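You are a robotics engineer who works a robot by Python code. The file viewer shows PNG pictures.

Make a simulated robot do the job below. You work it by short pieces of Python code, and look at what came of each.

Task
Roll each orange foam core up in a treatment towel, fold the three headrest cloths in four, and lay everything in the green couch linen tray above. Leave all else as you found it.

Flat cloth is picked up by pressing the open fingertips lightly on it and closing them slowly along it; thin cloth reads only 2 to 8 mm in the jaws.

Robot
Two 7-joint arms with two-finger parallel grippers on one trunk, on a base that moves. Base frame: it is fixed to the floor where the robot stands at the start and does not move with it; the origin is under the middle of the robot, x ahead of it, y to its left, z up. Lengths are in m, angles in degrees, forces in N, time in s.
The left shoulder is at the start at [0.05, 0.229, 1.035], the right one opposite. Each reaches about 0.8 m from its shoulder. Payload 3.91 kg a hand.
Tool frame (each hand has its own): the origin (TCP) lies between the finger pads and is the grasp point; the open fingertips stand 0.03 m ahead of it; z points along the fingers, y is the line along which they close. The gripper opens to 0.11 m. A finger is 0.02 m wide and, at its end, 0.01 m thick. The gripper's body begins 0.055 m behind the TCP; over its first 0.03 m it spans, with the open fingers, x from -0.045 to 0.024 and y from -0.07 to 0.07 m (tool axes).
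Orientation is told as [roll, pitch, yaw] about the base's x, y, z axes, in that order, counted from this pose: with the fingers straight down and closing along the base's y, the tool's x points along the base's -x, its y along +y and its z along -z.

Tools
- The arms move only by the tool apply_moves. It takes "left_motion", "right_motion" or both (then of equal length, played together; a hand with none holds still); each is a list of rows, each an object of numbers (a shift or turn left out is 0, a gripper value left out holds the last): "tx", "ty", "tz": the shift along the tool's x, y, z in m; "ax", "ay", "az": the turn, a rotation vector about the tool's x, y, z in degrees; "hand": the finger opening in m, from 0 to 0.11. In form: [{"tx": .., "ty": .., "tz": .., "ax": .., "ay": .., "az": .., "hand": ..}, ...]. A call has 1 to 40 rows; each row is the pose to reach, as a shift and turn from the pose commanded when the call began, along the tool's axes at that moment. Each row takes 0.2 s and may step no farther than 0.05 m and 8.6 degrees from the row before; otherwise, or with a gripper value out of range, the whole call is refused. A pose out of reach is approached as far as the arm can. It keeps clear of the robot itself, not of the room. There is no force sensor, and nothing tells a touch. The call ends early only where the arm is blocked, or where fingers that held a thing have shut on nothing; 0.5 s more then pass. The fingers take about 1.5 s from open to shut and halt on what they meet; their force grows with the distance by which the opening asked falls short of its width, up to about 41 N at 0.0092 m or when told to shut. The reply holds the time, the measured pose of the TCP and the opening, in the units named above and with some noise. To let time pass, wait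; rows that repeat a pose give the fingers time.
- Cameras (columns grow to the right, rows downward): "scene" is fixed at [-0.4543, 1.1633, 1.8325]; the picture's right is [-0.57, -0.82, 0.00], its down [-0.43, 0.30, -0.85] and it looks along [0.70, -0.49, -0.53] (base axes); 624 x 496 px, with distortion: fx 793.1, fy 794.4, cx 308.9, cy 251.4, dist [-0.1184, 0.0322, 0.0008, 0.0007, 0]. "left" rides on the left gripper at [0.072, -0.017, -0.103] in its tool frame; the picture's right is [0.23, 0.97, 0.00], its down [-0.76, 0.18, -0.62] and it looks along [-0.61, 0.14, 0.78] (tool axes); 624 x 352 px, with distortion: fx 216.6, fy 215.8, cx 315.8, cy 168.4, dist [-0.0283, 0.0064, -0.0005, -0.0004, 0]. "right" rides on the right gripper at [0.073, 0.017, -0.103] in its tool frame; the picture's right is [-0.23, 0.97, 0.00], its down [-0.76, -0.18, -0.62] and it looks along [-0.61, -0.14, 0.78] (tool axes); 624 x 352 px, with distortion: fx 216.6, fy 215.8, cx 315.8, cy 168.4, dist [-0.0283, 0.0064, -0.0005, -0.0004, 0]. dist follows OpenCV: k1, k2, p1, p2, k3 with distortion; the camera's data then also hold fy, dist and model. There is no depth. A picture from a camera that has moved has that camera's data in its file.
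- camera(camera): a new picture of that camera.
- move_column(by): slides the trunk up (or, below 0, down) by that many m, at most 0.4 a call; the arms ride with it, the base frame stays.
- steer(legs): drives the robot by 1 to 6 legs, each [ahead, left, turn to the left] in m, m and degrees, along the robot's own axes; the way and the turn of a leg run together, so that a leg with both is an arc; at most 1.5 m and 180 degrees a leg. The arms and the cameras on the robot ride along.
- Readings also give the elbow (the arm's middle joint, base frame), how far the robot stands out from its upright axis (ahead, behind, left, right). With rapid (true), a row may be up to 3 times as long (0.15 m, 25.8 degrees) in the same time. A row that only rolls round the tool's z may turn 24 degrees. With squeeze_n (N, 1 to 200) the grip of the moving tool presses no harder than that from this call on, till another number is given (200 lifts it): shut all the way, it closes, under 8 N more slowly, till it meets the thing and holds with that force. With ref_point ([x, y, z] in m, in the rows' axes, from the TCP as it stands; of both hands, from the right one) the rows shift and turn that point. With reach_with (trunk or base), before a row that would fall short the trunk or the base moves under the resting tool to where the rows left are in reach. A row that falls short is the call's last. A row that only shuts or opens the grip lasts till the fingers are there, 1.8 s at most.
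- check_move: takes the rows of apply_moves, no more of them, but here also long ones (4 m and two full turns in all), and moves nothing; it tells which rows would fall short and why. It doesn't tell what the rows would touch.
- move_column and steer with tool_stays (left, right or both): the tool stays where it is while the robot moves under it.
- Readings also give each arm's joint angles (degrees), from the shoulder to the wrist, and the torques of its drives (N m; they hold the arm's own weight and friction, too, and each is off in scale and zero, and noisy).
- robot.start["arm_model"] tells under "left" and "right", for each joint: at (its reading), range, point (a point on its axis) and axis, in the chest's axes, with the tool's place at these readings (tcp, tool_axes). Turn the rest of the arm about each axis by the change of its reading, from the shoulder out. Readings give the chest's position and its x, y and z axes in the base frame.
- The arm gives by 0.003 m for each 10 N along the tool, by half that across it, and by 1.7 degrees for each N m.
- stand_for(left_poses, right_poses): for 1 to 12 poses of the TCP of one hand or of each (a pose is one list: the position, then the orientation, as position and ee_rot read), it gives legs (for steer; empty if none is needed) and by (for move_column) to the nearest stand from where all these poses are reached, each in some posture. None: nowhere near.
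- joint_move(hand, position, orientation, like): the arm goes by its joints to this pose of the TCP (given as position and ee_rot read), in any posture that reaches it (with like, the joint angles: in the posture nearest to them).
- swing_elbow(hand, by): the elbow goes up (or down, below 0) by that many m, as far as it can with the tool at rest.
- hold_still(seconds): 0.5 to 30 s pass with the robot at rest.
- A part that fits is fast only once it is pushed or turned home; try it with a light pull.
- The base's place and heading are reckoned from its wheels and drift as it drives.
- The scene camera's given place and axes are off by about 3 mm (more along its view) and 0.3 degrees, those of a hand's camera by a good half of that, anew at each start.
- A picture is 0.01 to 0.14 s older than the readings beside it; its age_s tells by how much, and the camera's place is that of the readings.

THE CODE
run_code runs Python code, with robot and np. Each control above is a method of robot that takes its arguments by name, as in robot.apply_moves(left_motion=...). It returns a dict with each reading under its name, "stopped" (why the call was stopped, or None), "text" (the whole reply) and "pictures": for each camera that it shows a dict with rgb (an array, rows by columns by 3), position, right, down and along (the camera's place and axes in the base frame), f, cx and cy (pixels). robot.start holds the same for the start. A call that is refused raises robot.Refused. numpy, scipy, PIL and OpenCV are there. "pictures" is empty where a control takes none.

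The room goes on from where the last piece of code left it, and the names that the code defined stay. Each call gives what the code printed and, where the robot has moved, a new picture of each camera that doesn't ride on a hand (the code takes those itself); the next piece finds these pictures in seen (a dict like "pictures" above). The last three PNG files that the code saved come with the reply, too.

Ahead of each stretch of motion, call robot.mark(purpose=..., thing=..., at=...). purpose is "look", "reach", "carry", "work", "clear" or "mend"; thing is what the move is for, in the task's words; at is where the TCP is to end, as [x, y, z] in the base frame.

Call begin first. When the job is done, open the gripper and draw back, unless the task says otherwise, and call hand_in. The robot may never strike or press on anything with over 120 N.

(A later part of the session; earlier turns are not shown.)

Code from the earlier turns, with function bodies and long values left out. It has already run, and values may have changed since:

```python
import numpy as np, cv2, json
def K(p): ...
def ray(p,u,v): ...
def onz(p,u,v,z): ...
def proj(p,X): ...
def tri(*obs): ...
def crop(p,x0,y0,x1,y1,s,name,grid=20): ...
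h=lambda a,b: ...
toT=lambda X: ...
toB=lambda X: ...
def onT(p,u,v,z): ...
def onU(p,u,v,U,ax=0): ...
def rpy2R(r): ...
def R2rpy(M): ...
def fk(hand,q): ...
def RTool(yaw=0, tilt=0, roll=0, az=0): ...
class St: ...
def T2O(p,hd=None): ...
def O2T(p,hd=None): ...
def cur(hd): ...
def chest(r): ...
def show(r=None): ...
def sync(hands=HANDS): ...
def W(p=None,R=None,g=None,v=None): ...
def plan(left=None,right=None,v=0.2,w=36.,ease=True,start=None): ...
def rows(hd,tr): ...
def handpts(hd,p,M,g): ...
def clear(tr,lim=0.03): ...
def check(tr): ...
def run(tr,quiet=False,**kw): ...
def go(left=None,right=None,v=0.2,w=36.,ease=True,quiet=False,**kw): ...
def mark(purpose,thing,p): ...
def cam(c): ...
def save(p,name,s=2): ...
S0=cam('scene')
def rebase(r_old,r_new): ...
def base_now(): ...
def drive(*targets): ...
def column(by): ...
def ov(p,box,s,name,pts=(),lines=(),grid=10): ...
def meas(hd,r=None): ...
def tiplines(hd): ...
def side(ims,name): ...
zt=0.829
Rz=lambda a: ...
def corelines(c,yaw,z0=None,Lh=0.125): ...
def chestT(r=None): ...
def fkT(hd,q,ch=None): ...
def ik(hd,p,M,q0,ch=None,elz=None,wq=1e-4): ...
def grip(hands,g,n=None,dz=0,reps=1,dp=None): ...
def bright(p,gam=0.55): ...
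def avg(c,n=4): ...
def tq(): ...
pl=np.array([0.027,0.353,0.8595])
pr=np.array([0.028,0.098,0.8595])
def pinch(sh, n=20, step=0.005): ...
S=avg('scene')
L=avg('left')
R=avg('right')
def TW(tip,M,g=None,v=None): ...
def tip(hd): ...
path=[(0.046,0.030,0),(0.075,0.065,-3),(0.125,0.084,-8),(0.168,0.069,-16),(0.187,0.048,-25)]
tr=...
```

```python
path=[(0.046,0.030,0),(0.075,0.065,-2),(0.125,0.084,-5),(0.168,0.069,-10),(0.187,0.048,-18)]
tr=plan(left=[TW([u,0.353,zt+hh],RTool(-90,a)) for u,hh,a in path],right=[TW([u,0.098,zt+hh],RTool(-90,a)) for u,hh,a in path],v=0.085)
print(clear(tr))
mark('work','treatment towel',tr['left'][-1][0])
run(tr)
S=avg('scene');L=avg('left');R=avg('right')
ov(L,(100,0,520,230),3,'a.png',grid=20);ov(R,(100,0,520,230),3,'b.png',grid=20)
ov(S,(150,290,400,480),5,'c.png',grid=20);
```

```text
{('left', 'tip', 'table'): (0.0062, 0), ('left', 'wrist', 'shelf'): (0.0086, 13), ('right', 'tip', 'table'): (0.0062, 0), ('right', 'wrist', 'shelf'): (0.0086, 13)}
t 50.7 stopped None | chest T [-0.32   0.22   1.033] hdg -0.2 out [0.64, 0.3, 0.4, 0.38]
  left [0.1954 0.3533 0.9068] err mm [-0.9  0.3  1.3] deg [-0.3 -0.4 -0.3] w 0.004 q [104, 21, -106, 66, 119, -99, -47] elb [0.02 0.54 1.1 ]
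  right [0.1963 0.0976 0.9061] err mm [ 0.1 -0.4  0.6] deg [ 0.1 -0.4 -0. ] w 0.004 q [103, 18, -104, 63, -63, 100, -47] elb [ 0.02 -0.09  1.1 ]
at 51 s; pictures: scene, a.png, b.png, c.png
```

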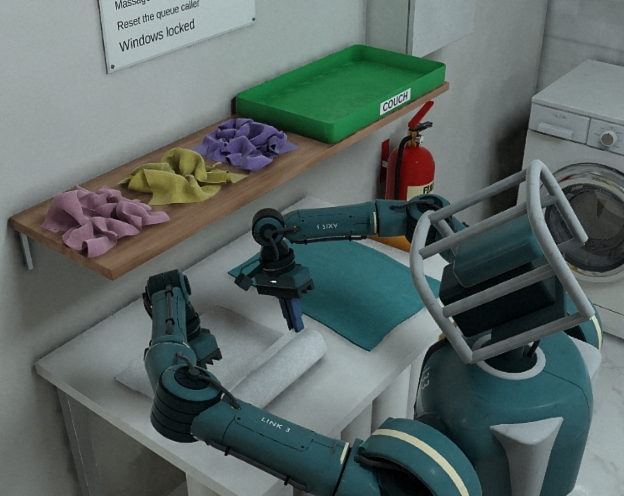

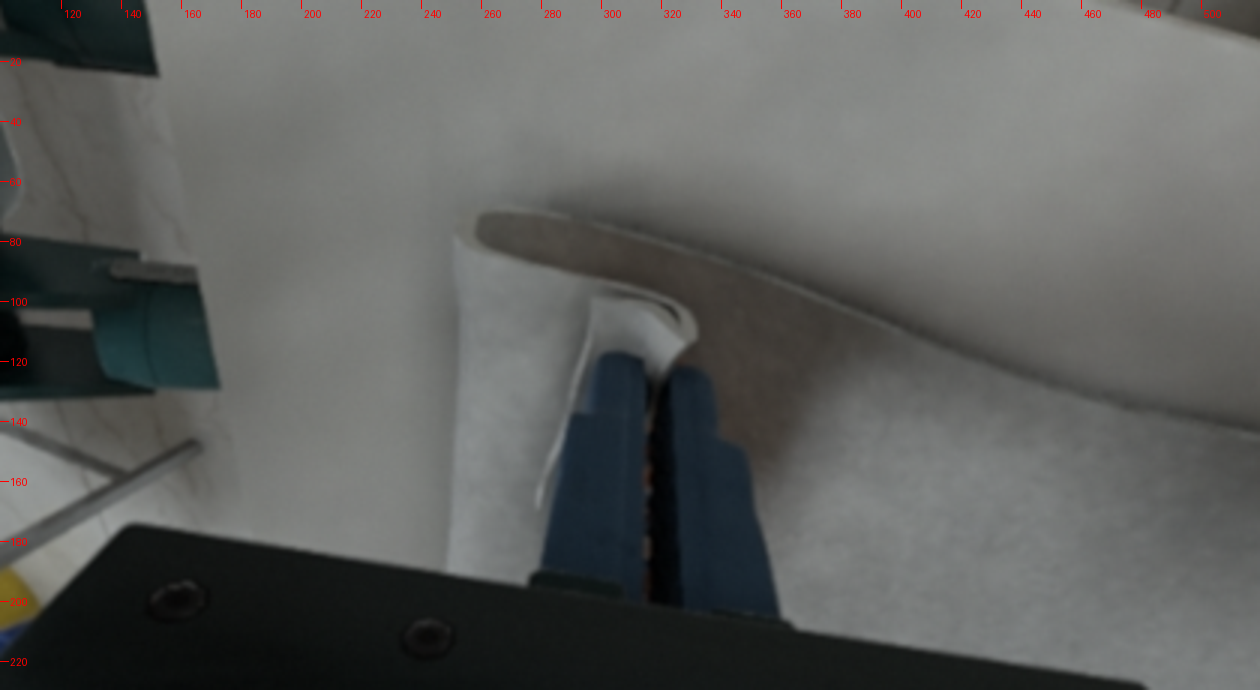

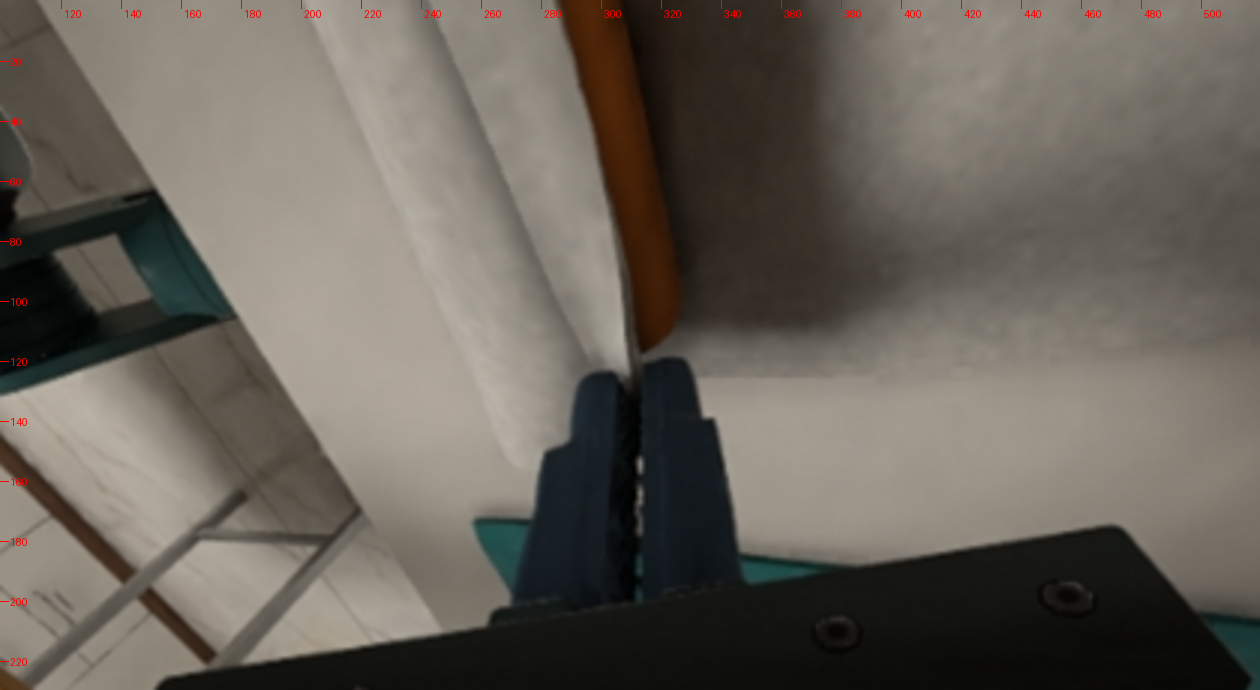

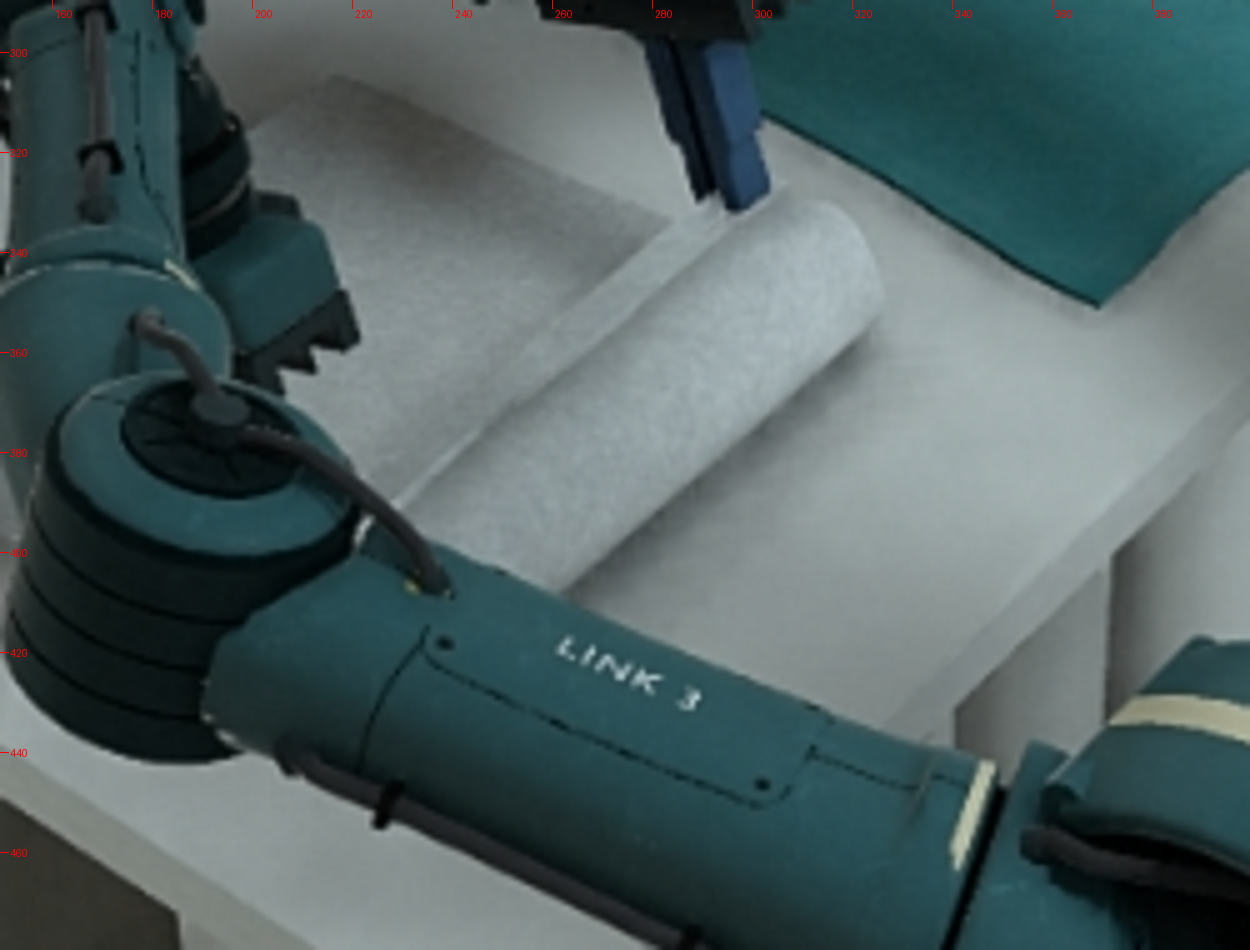

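```python
M=RTool(-90,-18)
mark('clear','treatment towel',tip('left')+[0.01,0,0.03])
go(left=[TW([0.191,0.353,zt+0.045],M,0.022)],right=[TW([0.191,0.098,zt+0.045],M,0.022)],v=0.03)
S=avg('scene');L=avg('left');R=avg('right')
side([ov(L,(200,30,420,200),3,'a.png',grid=20),ov(R,(200,0,420,170),3,'a.png',grid=20)],'a.png')
ov(S,(200,300,360,420),5,'c.png',grid=20);
```

```text
t 52.4 stopped None | chest T [-0.32   0.22   1.033] hdg -0.2 out [0.64, 0.3, 0.39, 0.38]
  left [0.1997 0.3535 0.9033] err mm [-0.5  0.5  0.8] deg [-0.2 -0.3 -0.2] w 0.022 q [104, 21, -106, 64, 118, -99, -48] elb [0.02 0.54 1.1 ]
  right [0.2002 0.0982 0.9021] err mm [-0.1  0.2 -0.4] deg [-0.  -0.1 -0. ] w 0.022 q [102, 18, -104, 61, -63, 100, -48] elb [ 0.02 -0.09  1.09]
at 52 s; pictures: scene, a.png, c.png
```

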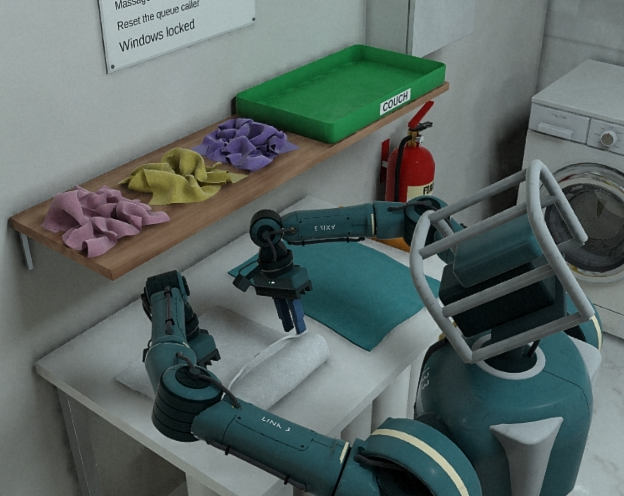

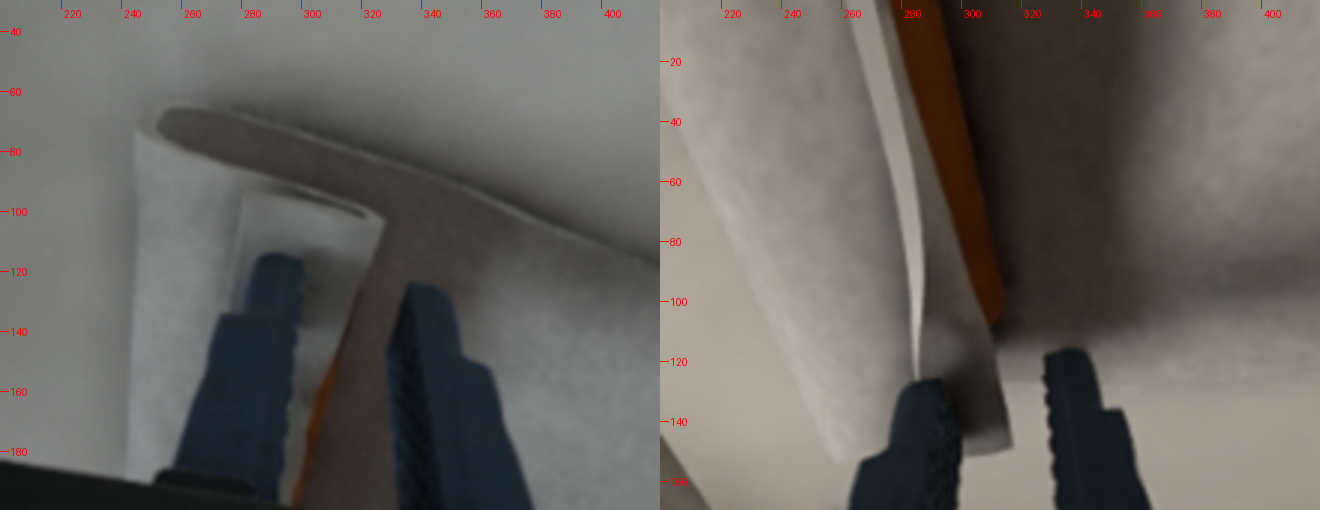

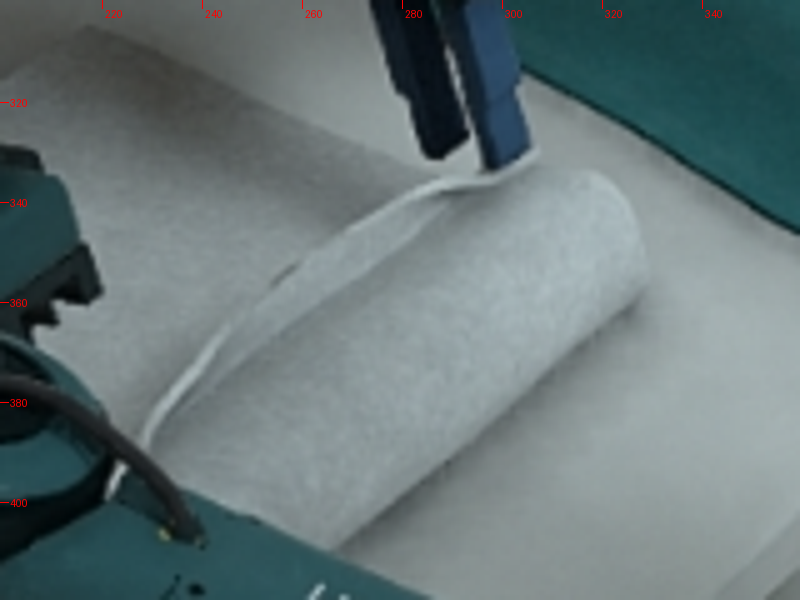

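```python
path=[(0.208,0.038,-15),(0.226,0.024,-10),(0.245,0.022,-3)]
tr=plan(left=[TW([u,0.353,zt+hh],RTool(-90,a)) for u,hh,a in path],right=[TW([u,0.098,zt+hh],RTool(-90,a)) for u,hh,a in path],v=0.06)
print(clear(tr))
mark('work','treatment towel',tr['left'][-1][0])
run(tr)
S=avg('scene');L=avg('left');R=avg('right')
side([ov(L,(140,10,380,200),3,'a.png',grid=20),ov(R,(120,0,360,190),3,'a.png',grid=20)],'a.png')
ov(S,(200,300,360,420),5,'c.png',grid=20);
```

```text
{('left', 'wrist', 'shelf'): (0.0117, 0), ('left', 'tip', 'table'): (0.0203, 3), ('right', 'wrist', 'shelf'): (0.0117, 0), ('right', 'tip', 'table'): (0.0203, 3)}
t 54.1 stopped None | chest T [-0.32   0.219  1.032] hdg -0.2 out [0.63, 0.3, 0.39, 0.38]
  left [0.2467 0.3526 0.8814] err mm [ 0.1 -0.4  0.4] deg [-0.   0.1 -0. ] w 0.022 q [104, 20, -109, 65, 110, -86, -48] elb [0.02 0.54 1.1 ]
  right [0.2462 0.0975 0.8806] err mm [-0.4 -0.5 -0.4] deg [0.1 0.  0.1] w 0.022 q [103, 18, -107, 62, -71, 87, -49] elb [ 0.02 -0.09  1.09]
at 54 s; pictures: scene, a.png, c.png
```

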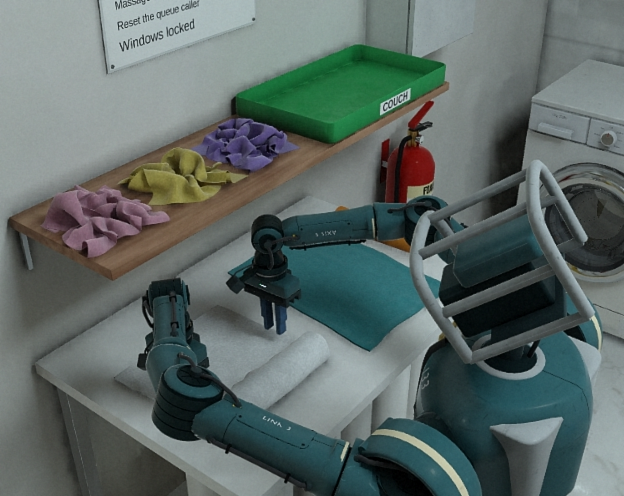

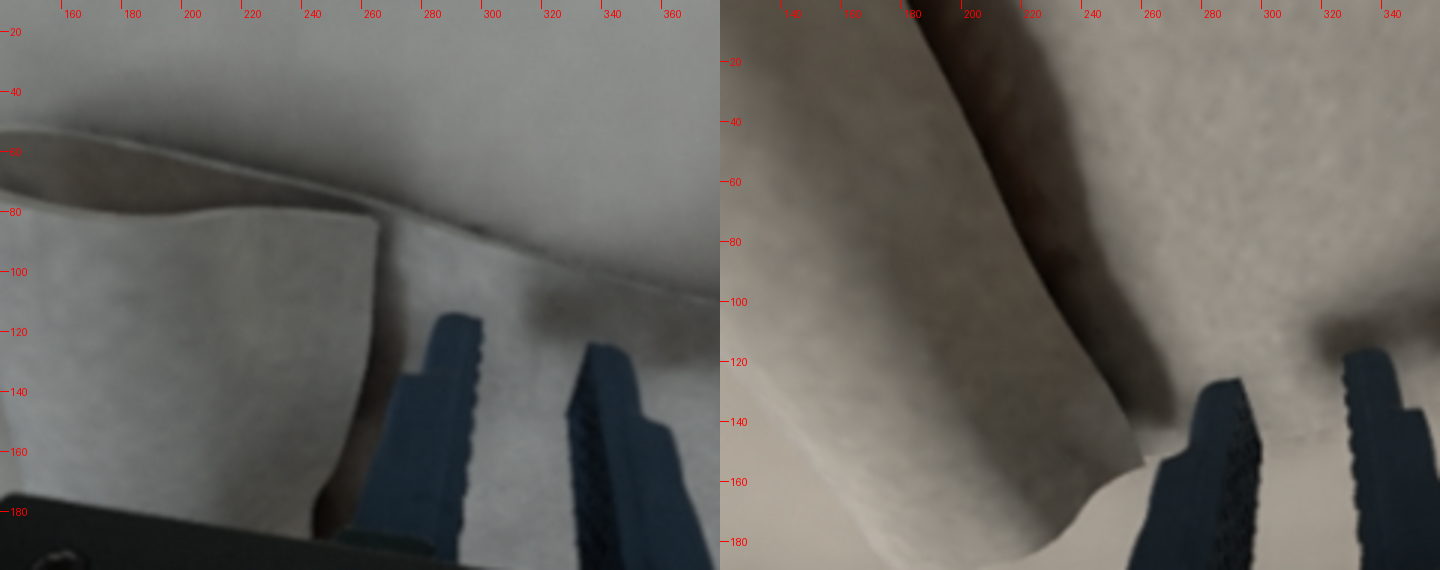

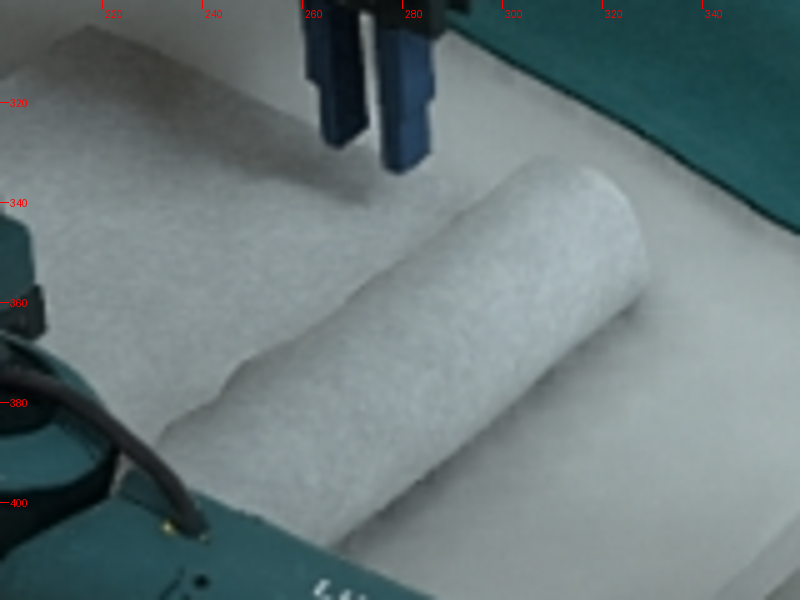

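```python
for hh in (0.004,0.012,0.02):
    print(hh,'L',[onz(L,*q,zt+hh)[:2] for q in((265,82),(262,130),(244,178))],'R',[onz(R,*q,zt+hh)[:2] for q in((261,154),(222,85),(182,0))])
CL=corelines((0.153,0.2215),0.5,zt+.001)
side([ov(bright(L,.8),(100,10,380,200),2,'a.png',grid=20,lines=CL),ov(bright(R,.8),(80,0,360,190),2,'a.png',grid=20,lines=CL)],'a.png')
ov(S,(200,300,360,420),5,'c.png',grid=20,lines=CL);
```

```text
0.004 L [array([0.2036, 0.3725]), array([0.2045, 0.3345]), array([0.1916, 0.2788])] R [array([0.1913, 0.0769]), array([0.1866, 0.138 ]), array([0.1873, 0.1869])]
0.012 L [array([0.2052, 0.3753]), array([0.2061, 0.3393]), array([0.1939, 0.2865])] R [array([0.1954, 0.0818]), array([0.191 , 0.1397]), array([0.1916, 0.186 ])]
0.02 L [array([0.2069, 0.3781]), array([0.2077, 0.344 ]), array([0.1962, 0.2942])] R [array([0.1996, 0.0868]), array([0.1954, 0.1414]), array([0.196 , 0.1851])]
at 54 s; pictures: a.png, c.png
```

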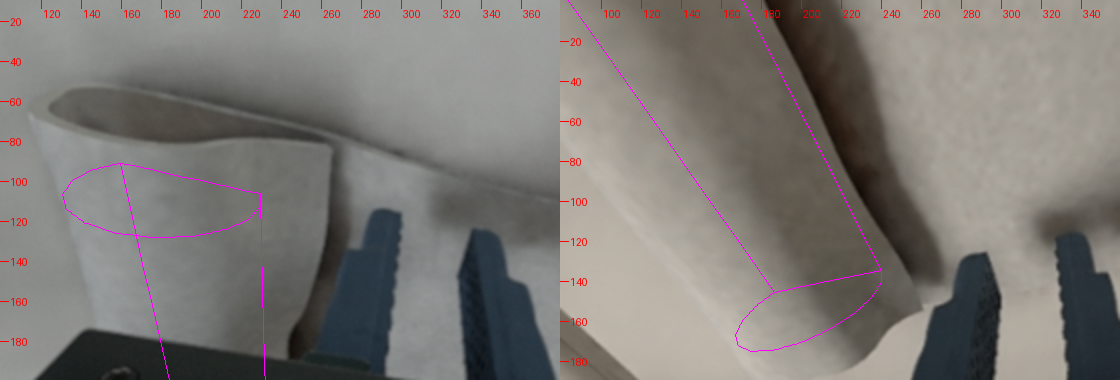

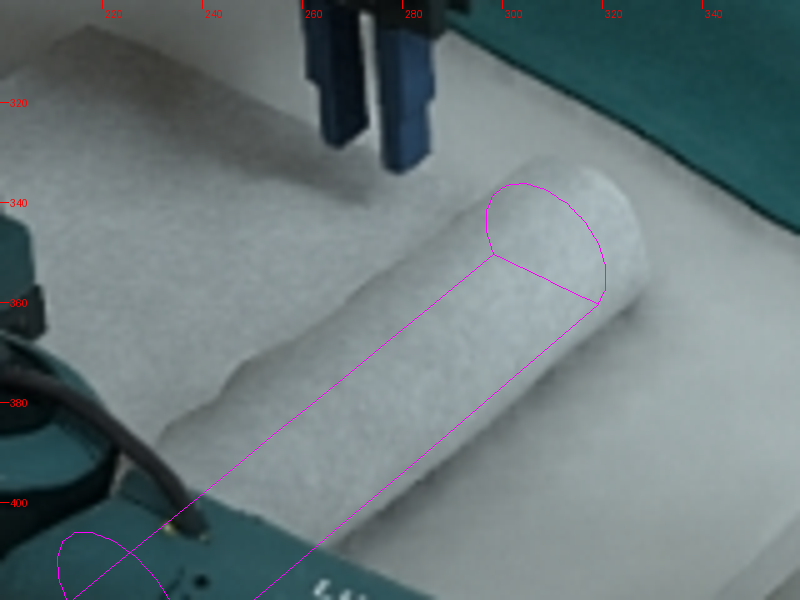

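```python
mark('reach','treatment towel',[0.388,0.358,0.871])
drive((-0.232,0.222,base_now()[1]))
zc=0.8295
tr=plan(left=[TW([0.386,0.358,zc+0.012],RTool(-90,0),0.032)],right=[TW([0.380,0.096,zc+0.012],RTool(-90,0),0.032)],v=0.1)
check(tr)
run(tr)
S=avg('scene');L=avg('left');R=avg('right')
side([ov(bright(L,.7),(200,30,420,200),3,'a.png',grid=20),ov(bright(R,.7),(200,30,420,200),3,'a.png',grid=20)],'a.png')
```

```text
legs [[0.088, 0.003, 0.0]] time_s: 57.9
t 57.9 stopped stopped in leg 1: the robot was blocked (the scanner: something stands in the base's way); the commanded pose is now the measured one | chest T [-0.269  0.22   1.032] hdg -0.2 out [0.63, 0.3, 0.39, 0.38]
  left [0.2975 0.3535 0.8817] err mm [ 0.1 -0.4  0.4] deg [-0.   0.1 -0. ] w 0.022 q [104, 20, -109, 65, 110, -86, -48] elb [0.07 0.54 1.1 ]
  right [0.2983 0.0983 0.8813] err mm [-0.4 -0.5 -0.4] deg [0.1 0.1 0.1] w 0.022 q [102, 18, -107, 62, -71, 87, -49] elb [ 0.08 -0.09  1.09]
rows 6 clear {('left', 'tip', 'table'): (0.0125, 5), ('left', 'wrist', 'shelf'): (0.0109, 0), ('right', 'tip', 'table'): (0.0125, 5), ('right', 'wrist', 'shelf'): (0.0106, 0)}
every row is in reach
t 60.1 stopped None | chest T [-0.269  0.22   1.032] hdg -0.2 out [0.71, 0.3, 0.3, 0.3]
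  left [0.3857 0.3582 0.8724] err mm [-0.3  0.2  0.9] deg [-0.   0.1 -0. ] w 0.032 q [94, -5, -106, 6, 107, -92, -78] elb [0.09 0.4  1.05]
  right [0.3779 0.0956 0.8705] err mm [-2.1 -0.4 -1. ] deg [0.1 0.  0.1] w 0.032 q [93, -9, -107, 2, -73, 92, -79] elb [0.08 0.06 1.04]
at 60 s; pictures: scene, a.png
```

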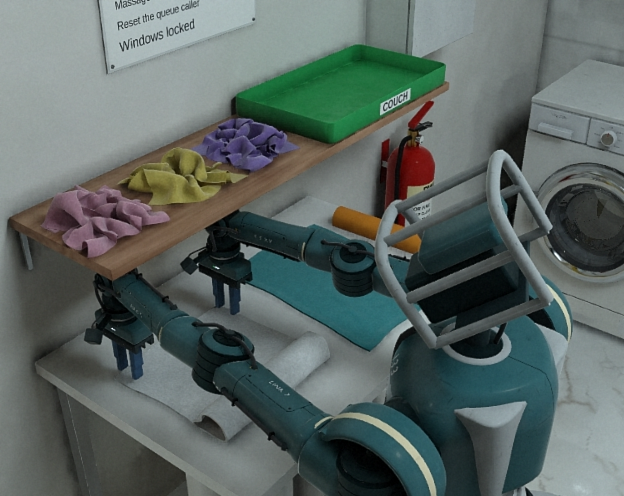

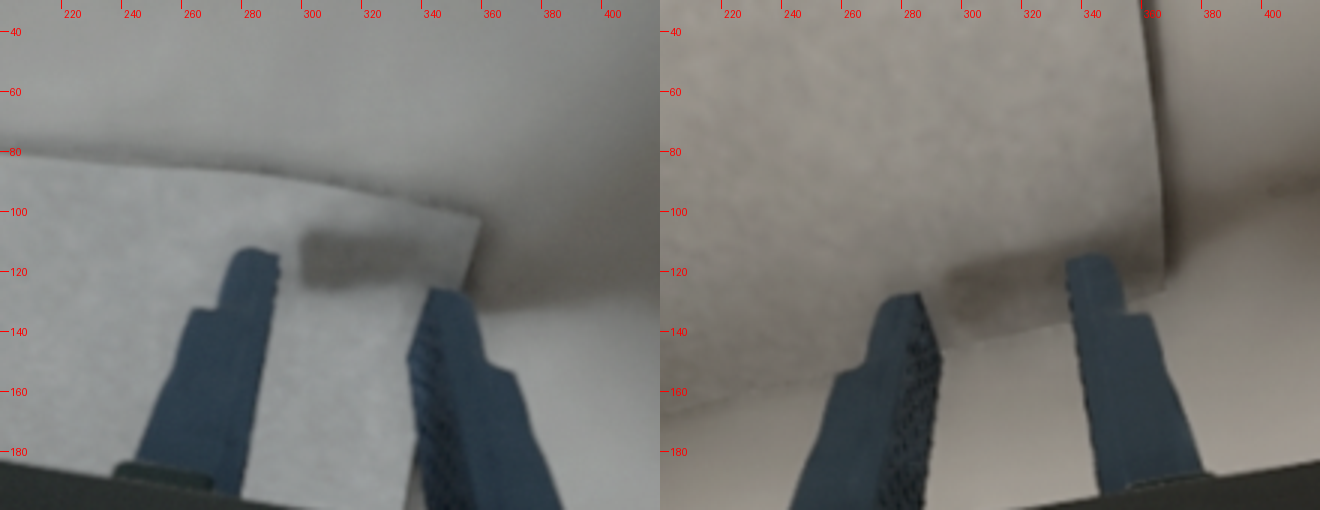

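```python
print(onz(L,360,103,zc),onz(L,354,125,zc),onz(L,335,198,zc),onz(L,280,87,zc))
print(onz(R,368,126,zc),onz(R,362,20+30,zc),onz(R,293,146,zc),onz(R,205,167,zc))
S_=S
ov(S,(170,320,350,460),6,'c.png',grid=20,lines=CL);
```

```text
[0.412  0.3812 0.8295] [0.4136 0.3641 0.8295] [0.4218 0.2856 0.8295] [0.3563 0.3795 0.8295]
[0.4161 0.0864 0.8295] [0.4168 0.138  0.8295] [0.3573 0.0821 0.8295] [0.2783 0.0788 0.8295]
at 60 s; pictures: c.png
```

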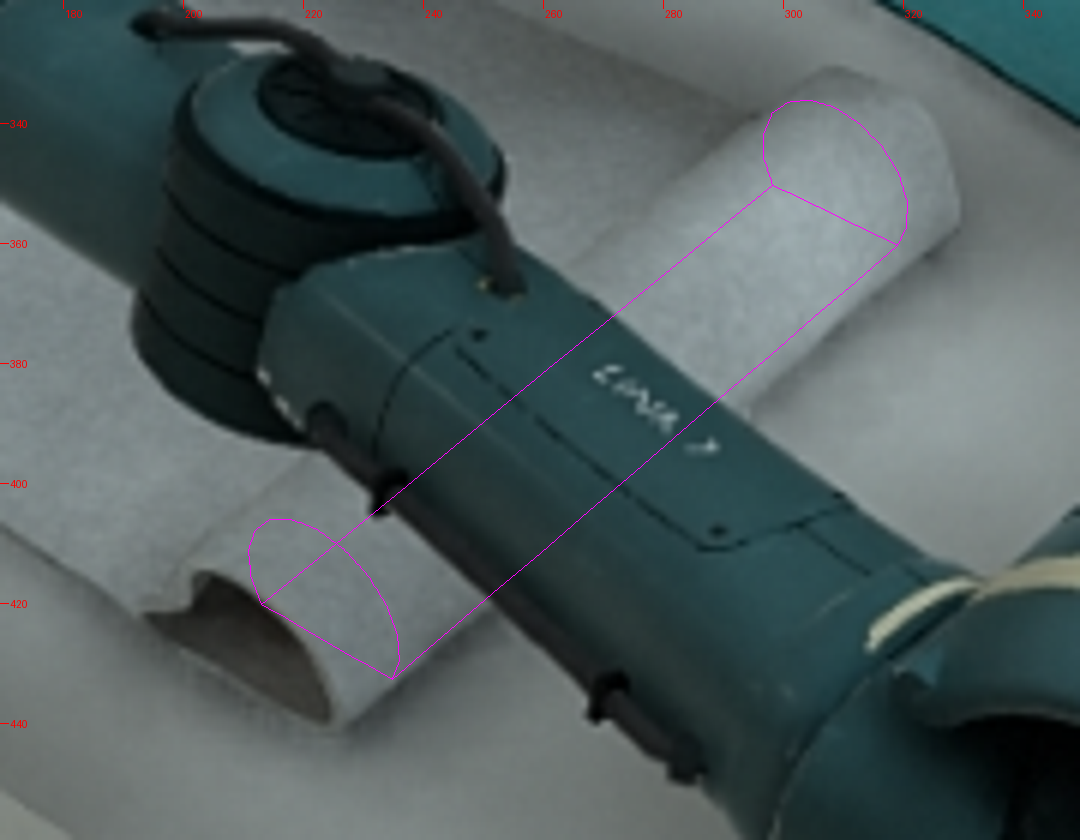

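```python
M=RTool(-90,0)
go(left=[TW([0.384,0.359,zc-0.0025],M,v=0.03)],right=[TW([0.375,0.099,zc-0.003],M,v=0.03)]);tq()
```

```text
t 61.3 stopped None | chest T [-0.269  0.22   1.033] hdg -0.2 out [0.71, 0.3, 0.3, 0.3]
  left [0.3849 0.3589 0.8588] err mm [ 0.9 -0.1  1.8] deg [ 0. -0. -0.] w 0.032 q [94, -1, -106, 16, 107, -89, -74] elb [0.09 0.42 1.05]
  right [0.375  0.0982 0.8582] err mm [-0.  -0.8  1.7] deg [ 0.  -0.3  0.1] w 0.032 q [94, 0, -107, 21, -73, 88, -70] elb [0.09 0.01 1.05]
{'left': [17.41, -0.91, 1.46, -2.12, -0.2, -0.16, -0.1], 'right': [16.28, 0.53, 1.85, -0.48, 0.13, 0.1, -0.14]}
at 61 s; pictures: scene
```

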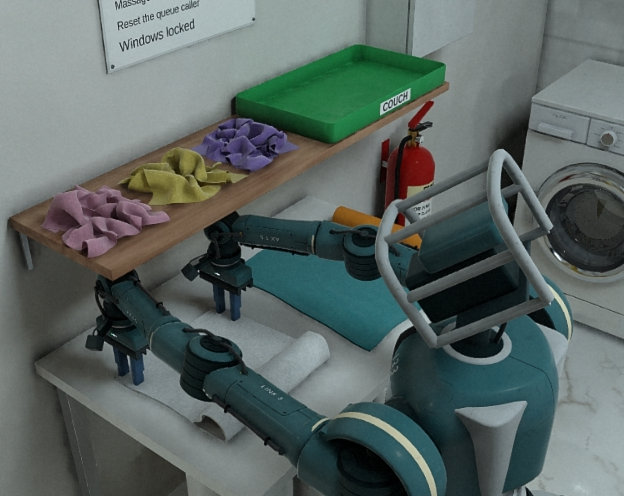

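```python
mark('work','treatment towel',[0.372,0.359,0.857])
pinch({'left':[-0.012,0,0],'right':[-0.012,0,0]})
L=avg('left');R=avg('right')
side([ov(bright(L,.7),(200,30,420,200),3,'a.png',grid=20),ov(bright(R,.7),(200,30,420,200),3,'a.png',grid=20)],'a.png')
path=[(0.352,0.022,7),(0.305,0.058,18),(0.245,0.105,24),(0.18,0.135,24),(0.125,0.125,20)]
tr=plan(left=[TW([u+0.004,0.358,zt+hh],RTool(-90,a)) for u,hh,a in path],right=[TW([u-0.004,0.098,zt+hh],RTool(-90,a)) for u,hh,a in path],v=0.1)
check(tr)
```

```text
t 63.5 stopped None | chest T [-0.269  0.22   1.033] hdg -0.2 out [0.7, 0.3, 0.31, 0.31]
  left [0.3723 0.3583 0.8595] err mm [ 0.3 -0.7  2.5] deg [-0.1  0.1  0.1] w 0.004 q [96, 6, -106, 32, 106, -87, -66] elb [0.09 0.46 1.06]
  right [0.3626 0.0991 0.8581] err mm [-0.4  0.1  1.6] deg [ 0.  -0.3 -0. ] w 0.0065 q [96, 6, -107, 34, -73, 86, -63] elb [ 0.09 -0.02  1.06]
rows 16 clear {('left', 'tip', 'table'): (0.0059, 0), ('left', 'wrist', 'shelf'): (0.0019, 2), ('right', 'tip', 'table'): (0.0056, 0), ('right', 'wrist', 'shelf'): (0.0019, 2)}
every row is in reach
at 63 s; pictures: scene, a.png
```

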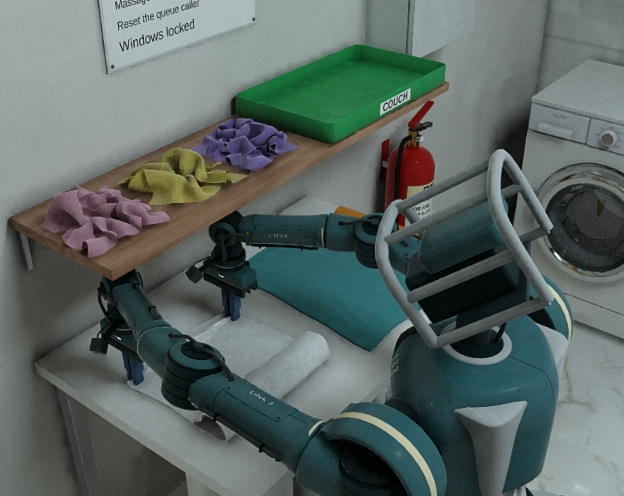

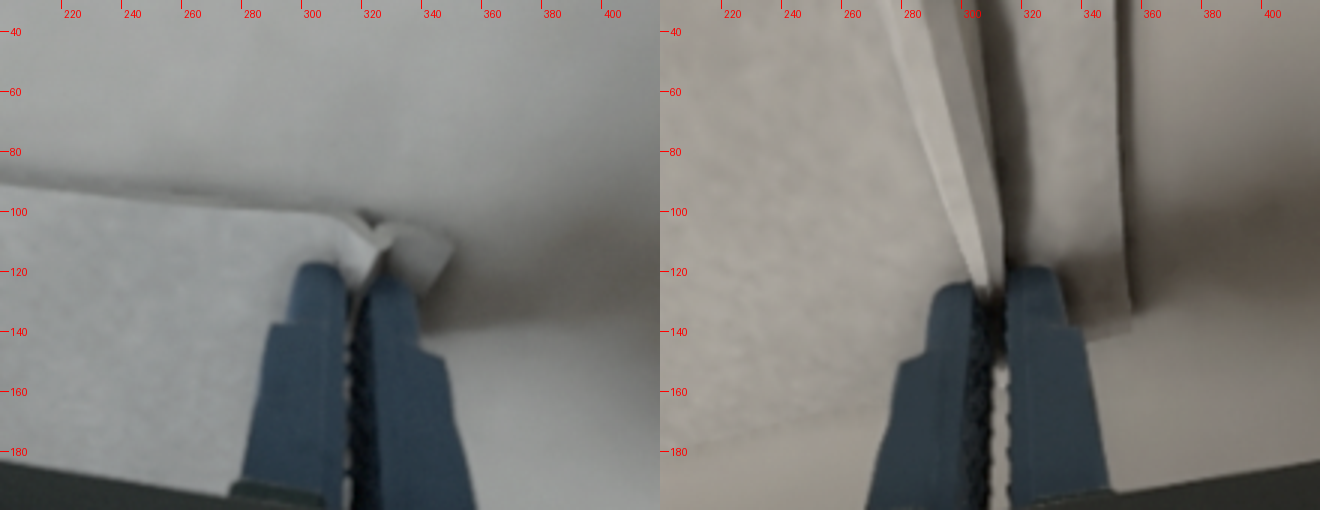

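```python
path=[(0.352,0.015,10),(0.312,0.045,22),(0.25,0.095,25),(0.18,0.128,24),(0.125,0.122,20)]
tr=plan(left=[TW([u+0.004,0.358,zt+hh],RTool(-90,a)) for u,hh,a in path],right=[TW([u-0.004,0.098,zt+hh],RTool(-90,a)) for u,hh,a in path],v=0.1)
print(clear(tr))
mark('work','treatment towel',tr['left'][-1][0])
run(tr)
S=avg('scene');L=avg('left');R=avg('right')
side([ov(bright(L,.7),(200,0,480,200),2,'a.png',grid=20),ov(bright(R,.7),(200,0,480,200),2,'a.png',grid=20)],'a.png')
ov(S,(170,290,350,460),6,'c.png',grid=20);
```

```text
{('left', 'tip', 'table'): (0.0035, 0), ('left', 'wrist', 'shelf'): (0.0136, 2), ('right', 'tip', 'table'): (0.0032, 0), ('right', 'wrist', 'shelf'): (0.0182, 2)}
t 67.1 stopped None | chest T [-0.269  0.22   1.032] hdg -0.2 out [0.42, 0.3, 0.49, 0.48]
  left [0.119  0.3581 0.9802] err mm [0.2 0.1 1. ] deg [ 0.   0.1 -0. ] w 0.0036 q [131, 43, -107, 126, 101, -79, -10] elb [-0.03  0.65  1.18]
  right [0.111  0.0977 0.9789] err mm [ 0.3 -0.3 -0.3] deg [ 0.  -0.3  0.2] w 0.0061 q [129, 40, -105, 126, -80, 79, -7] elb [-0.02 -0.19  1.18]
at 67 s; pictures: scene, a.png, c.png
```

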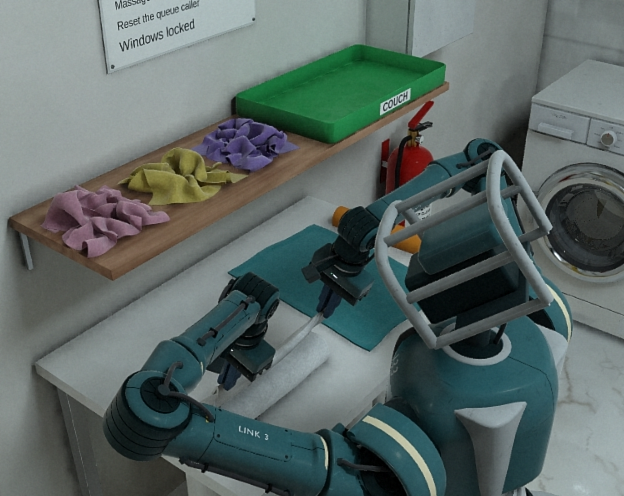

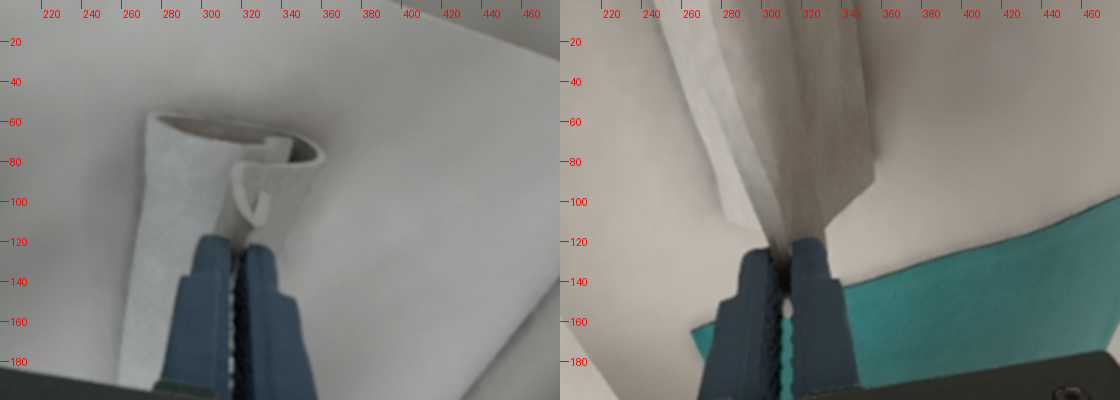

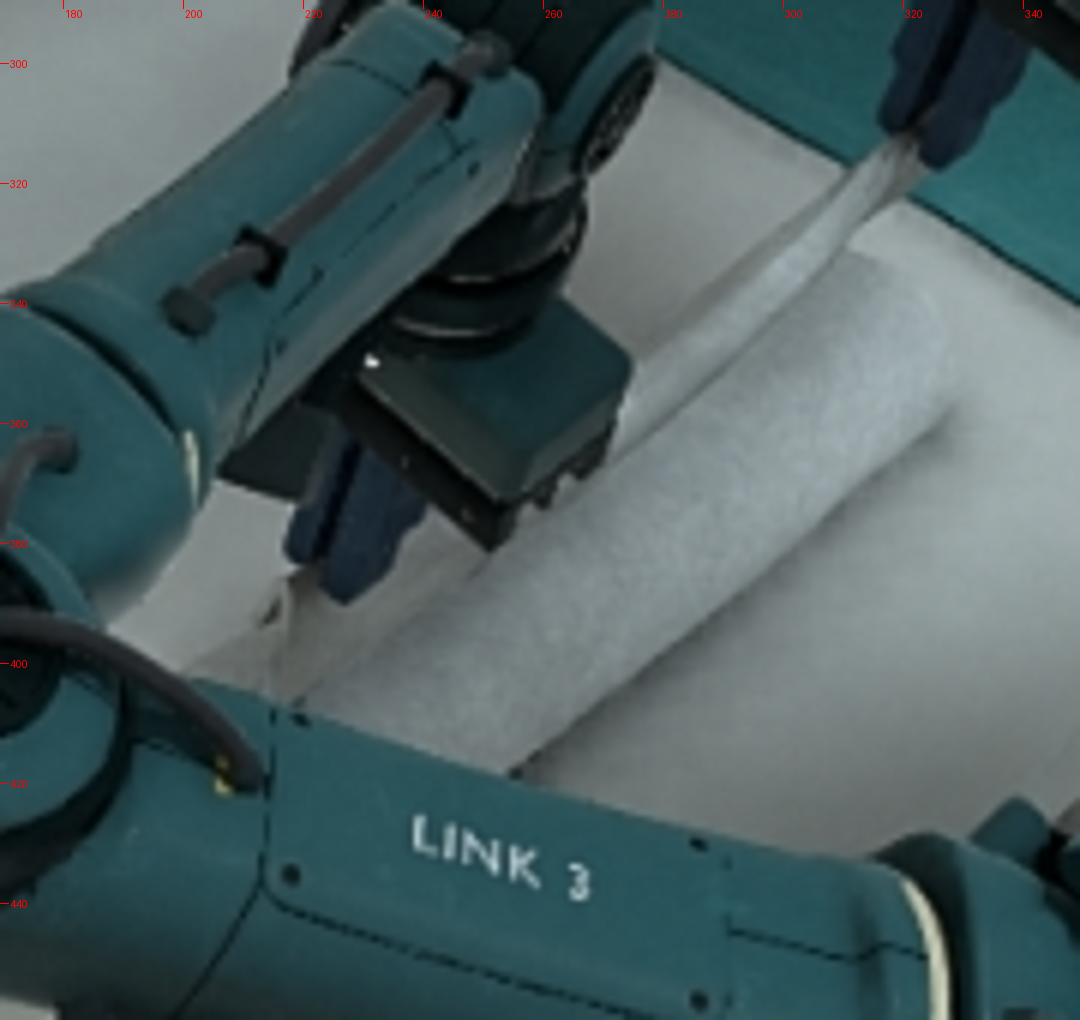

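```python
path=[(0.088,0.095,16),(0.060,0.045,10)]
tr=plan(left=[TW([u+0.004,0.357,zt+hh],RTool(-90,a)) for u,hh,a in path],right=[TW([u-0.004,0.098,zt+hh],RTool(-90,a)) for u,hh,a in path],v=0.08)
mark('work','treatment towel',tr['left'][-1][0])
run(tr)
S=avg('scene');L=avg('left');R=avg('right')
side([ov(bright(L,.7),(270,20,500,200),3,'a.png',grid=20,lines=CL),ov(bright(R,.7),(270,0,500,180),3,'a.png',grid=20,lines=CL)],'a.png')
```

```text
t 69.3 stopped None | chest T [-0.269  0.22   1.032] hdg -0.2 out [0.37, 0.3, 0.49, 0.48]
  left [0.0587 0.3569 0.9046] err mm [-0.1 -0.1  1.1] deg [ 0.  -0.2  0.1] w 0.0036 q [125, 43, -112, 136, 100, -74, -2] elb [-0.02  0.65  1.16]
  right [0.0504 0.0972 0.9035] err mm [-0.3 -0.8 -0. ] deg [0.1 0.  0.2] w 0.0061 q [122, 40, -109, 135, -81, 75, 1] elb [-0.01 -0.2   1.16]
at 69 s; pictures: scene, a.png
```

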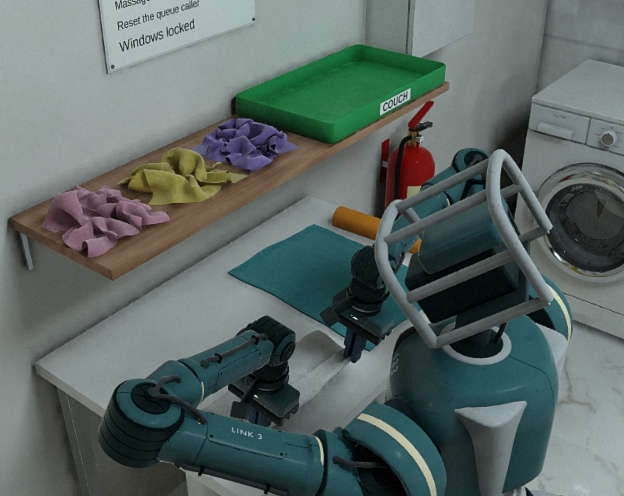

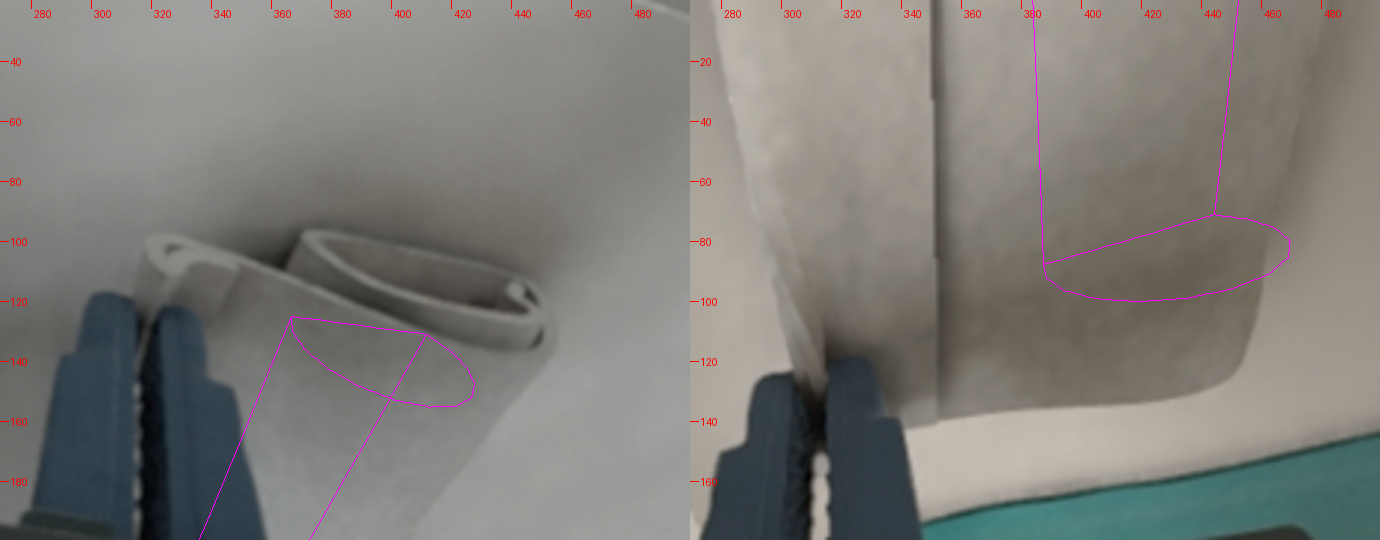

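```python
M=RTool(-90,6)
mark('work','treatment towel',[0.01,0.357,0.875])
go(left=[TW([0.063,0.357,zt+0.012],M)],right=[TW([0.067,0.098,zt+0.012],M)],v=0.06,quiet=True)
M0=RTool(-90,0)
go(left=[TW([0.059,0.357,zt+0.011],M,0.02,v=0.012),TW([0.03,0.357,zt+0.010],M0),TW([-0.005,0.357,zt+0.02],M0)],
   right=[TW([0.063,0.098,zt+0.011],M,0.02,v=0.012),TW([0.03,0.098,zt+0.010],M0),TW([-0.005,0.098,zt+0.02],M0)],v=0.06)
S=avg('scene');L=avg('left');R=avg('right')
side([ov(bright(L,.7),(270,20,560,220),2,'a.png',grid=20,lines=CL),ov(bright(R,.7),(270,0,560,200),2,'a.png',grid=20,lines=CL)],'a.png')
ov(S,(170,290,390,470),5,'c.png',grid=20);
```

```text
t 73.7 stopped None | chest T [-0.269  0.22   1.032] hdg -0.2 out [0.34, 0.3, 0.49, 0.48]
  left [-0.0053  0.3571  0.8797] err mm [-0.3  0.1  0.7] deg [ 0.2  0.  -0. ] w 0.0202 q [122, 43, -112, 142, 106, -73, 3] elb [-0.01  0.64  1.15]
  right [-0.0052  0.0975  0.8789] err mm [-0.2 -0.5 -0.1] deg [0.3 0.  0.2] w 0.0198 q [119, 40, -109, 140, -76, 73, 4] elb [ 0.   -0.19  1.15]
at 74 s; pictures: scene, a.png, c.png
```

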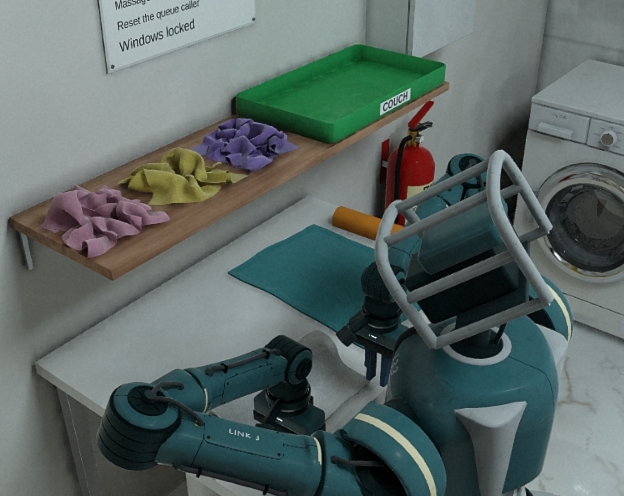

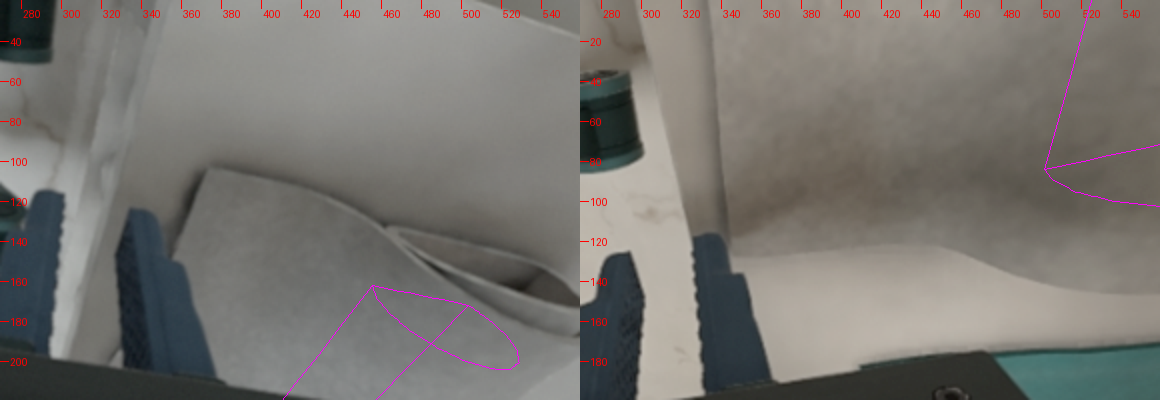

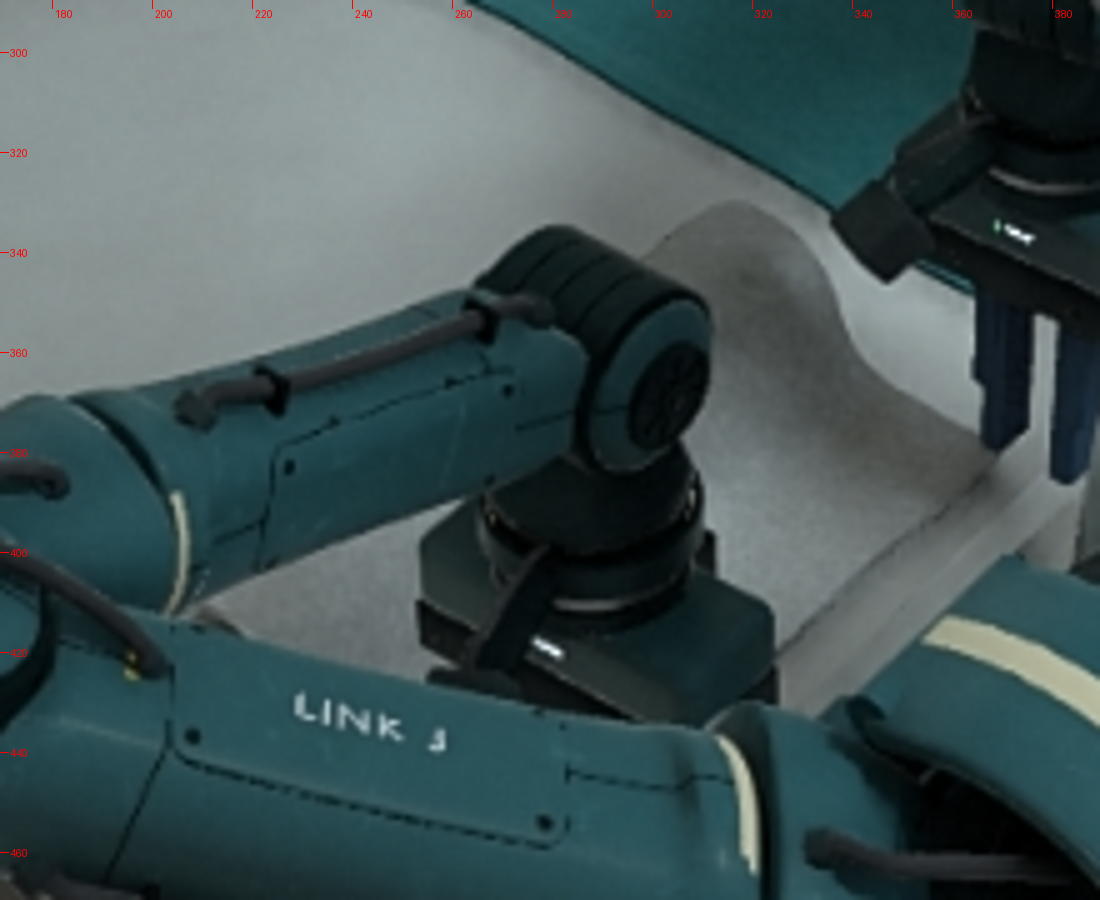

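```python
M0=RTool(-90,0)
tr=plan(left=[TW([0.0,0.41,zt+0.07],M0),TW([0.02,0.50,zt+0.11],M0)],right=[TW([0.05,0.14,zt+0.07],M0,0.06),TW([0.150,0.224,zt+0.075],M0,0.10)],v=0.16)
print(clear(tr))
mark('reach','rolled treatment towel',[0.15,0.224,0.868])
run(tr)
S=avg('scene');L=avg('left');R=avg('right')
ov(bright(R,.8),(100,0,520,230),3,'a.png',grid=20,lines=CL);ov(bright(L,.8),(250,90,520,260),4,'b.png',grid=20,lines=CL)
print('cabinet',onU(S0,365,45,0.575)-toT([0,0,0])*0 if False else '', [ (lambda o,d:(o+d*(0.575-o[0])/d[0]).round(3))(*ray(S,*q)) for q in((365,45),(365,0))])
```

```text
{}
t 75.7 stopped None | chest T [-0.269  0.22   1.032] hdg -0.2 out [0.49, 0.3, 0.59, 0.34]
  left [0.0202 0.5004 0.9695] err mm [0.2 0.4 0.5] deg [ 0.  0. -0.] w 0.0202 q [135, 75, -108, 134, 116, -101, -30] elb [-0.14  0.74  1.1 ]
  right [0.1495 0.2238 0.9336] err mm [-0.5 -0.2 -0.4] deg [-0.   0.3  0.2] w 0.1001 q [115, 13, -104, 93, -65, 82, -15] elb [ 0.06 -0.06  1.16]
cabinet  [array([ 0.575, -0.702,  1.182]), array([ 0.575, -0.695,  1.306])]
at 76 s; pictures: scene, a.png, b.png
```

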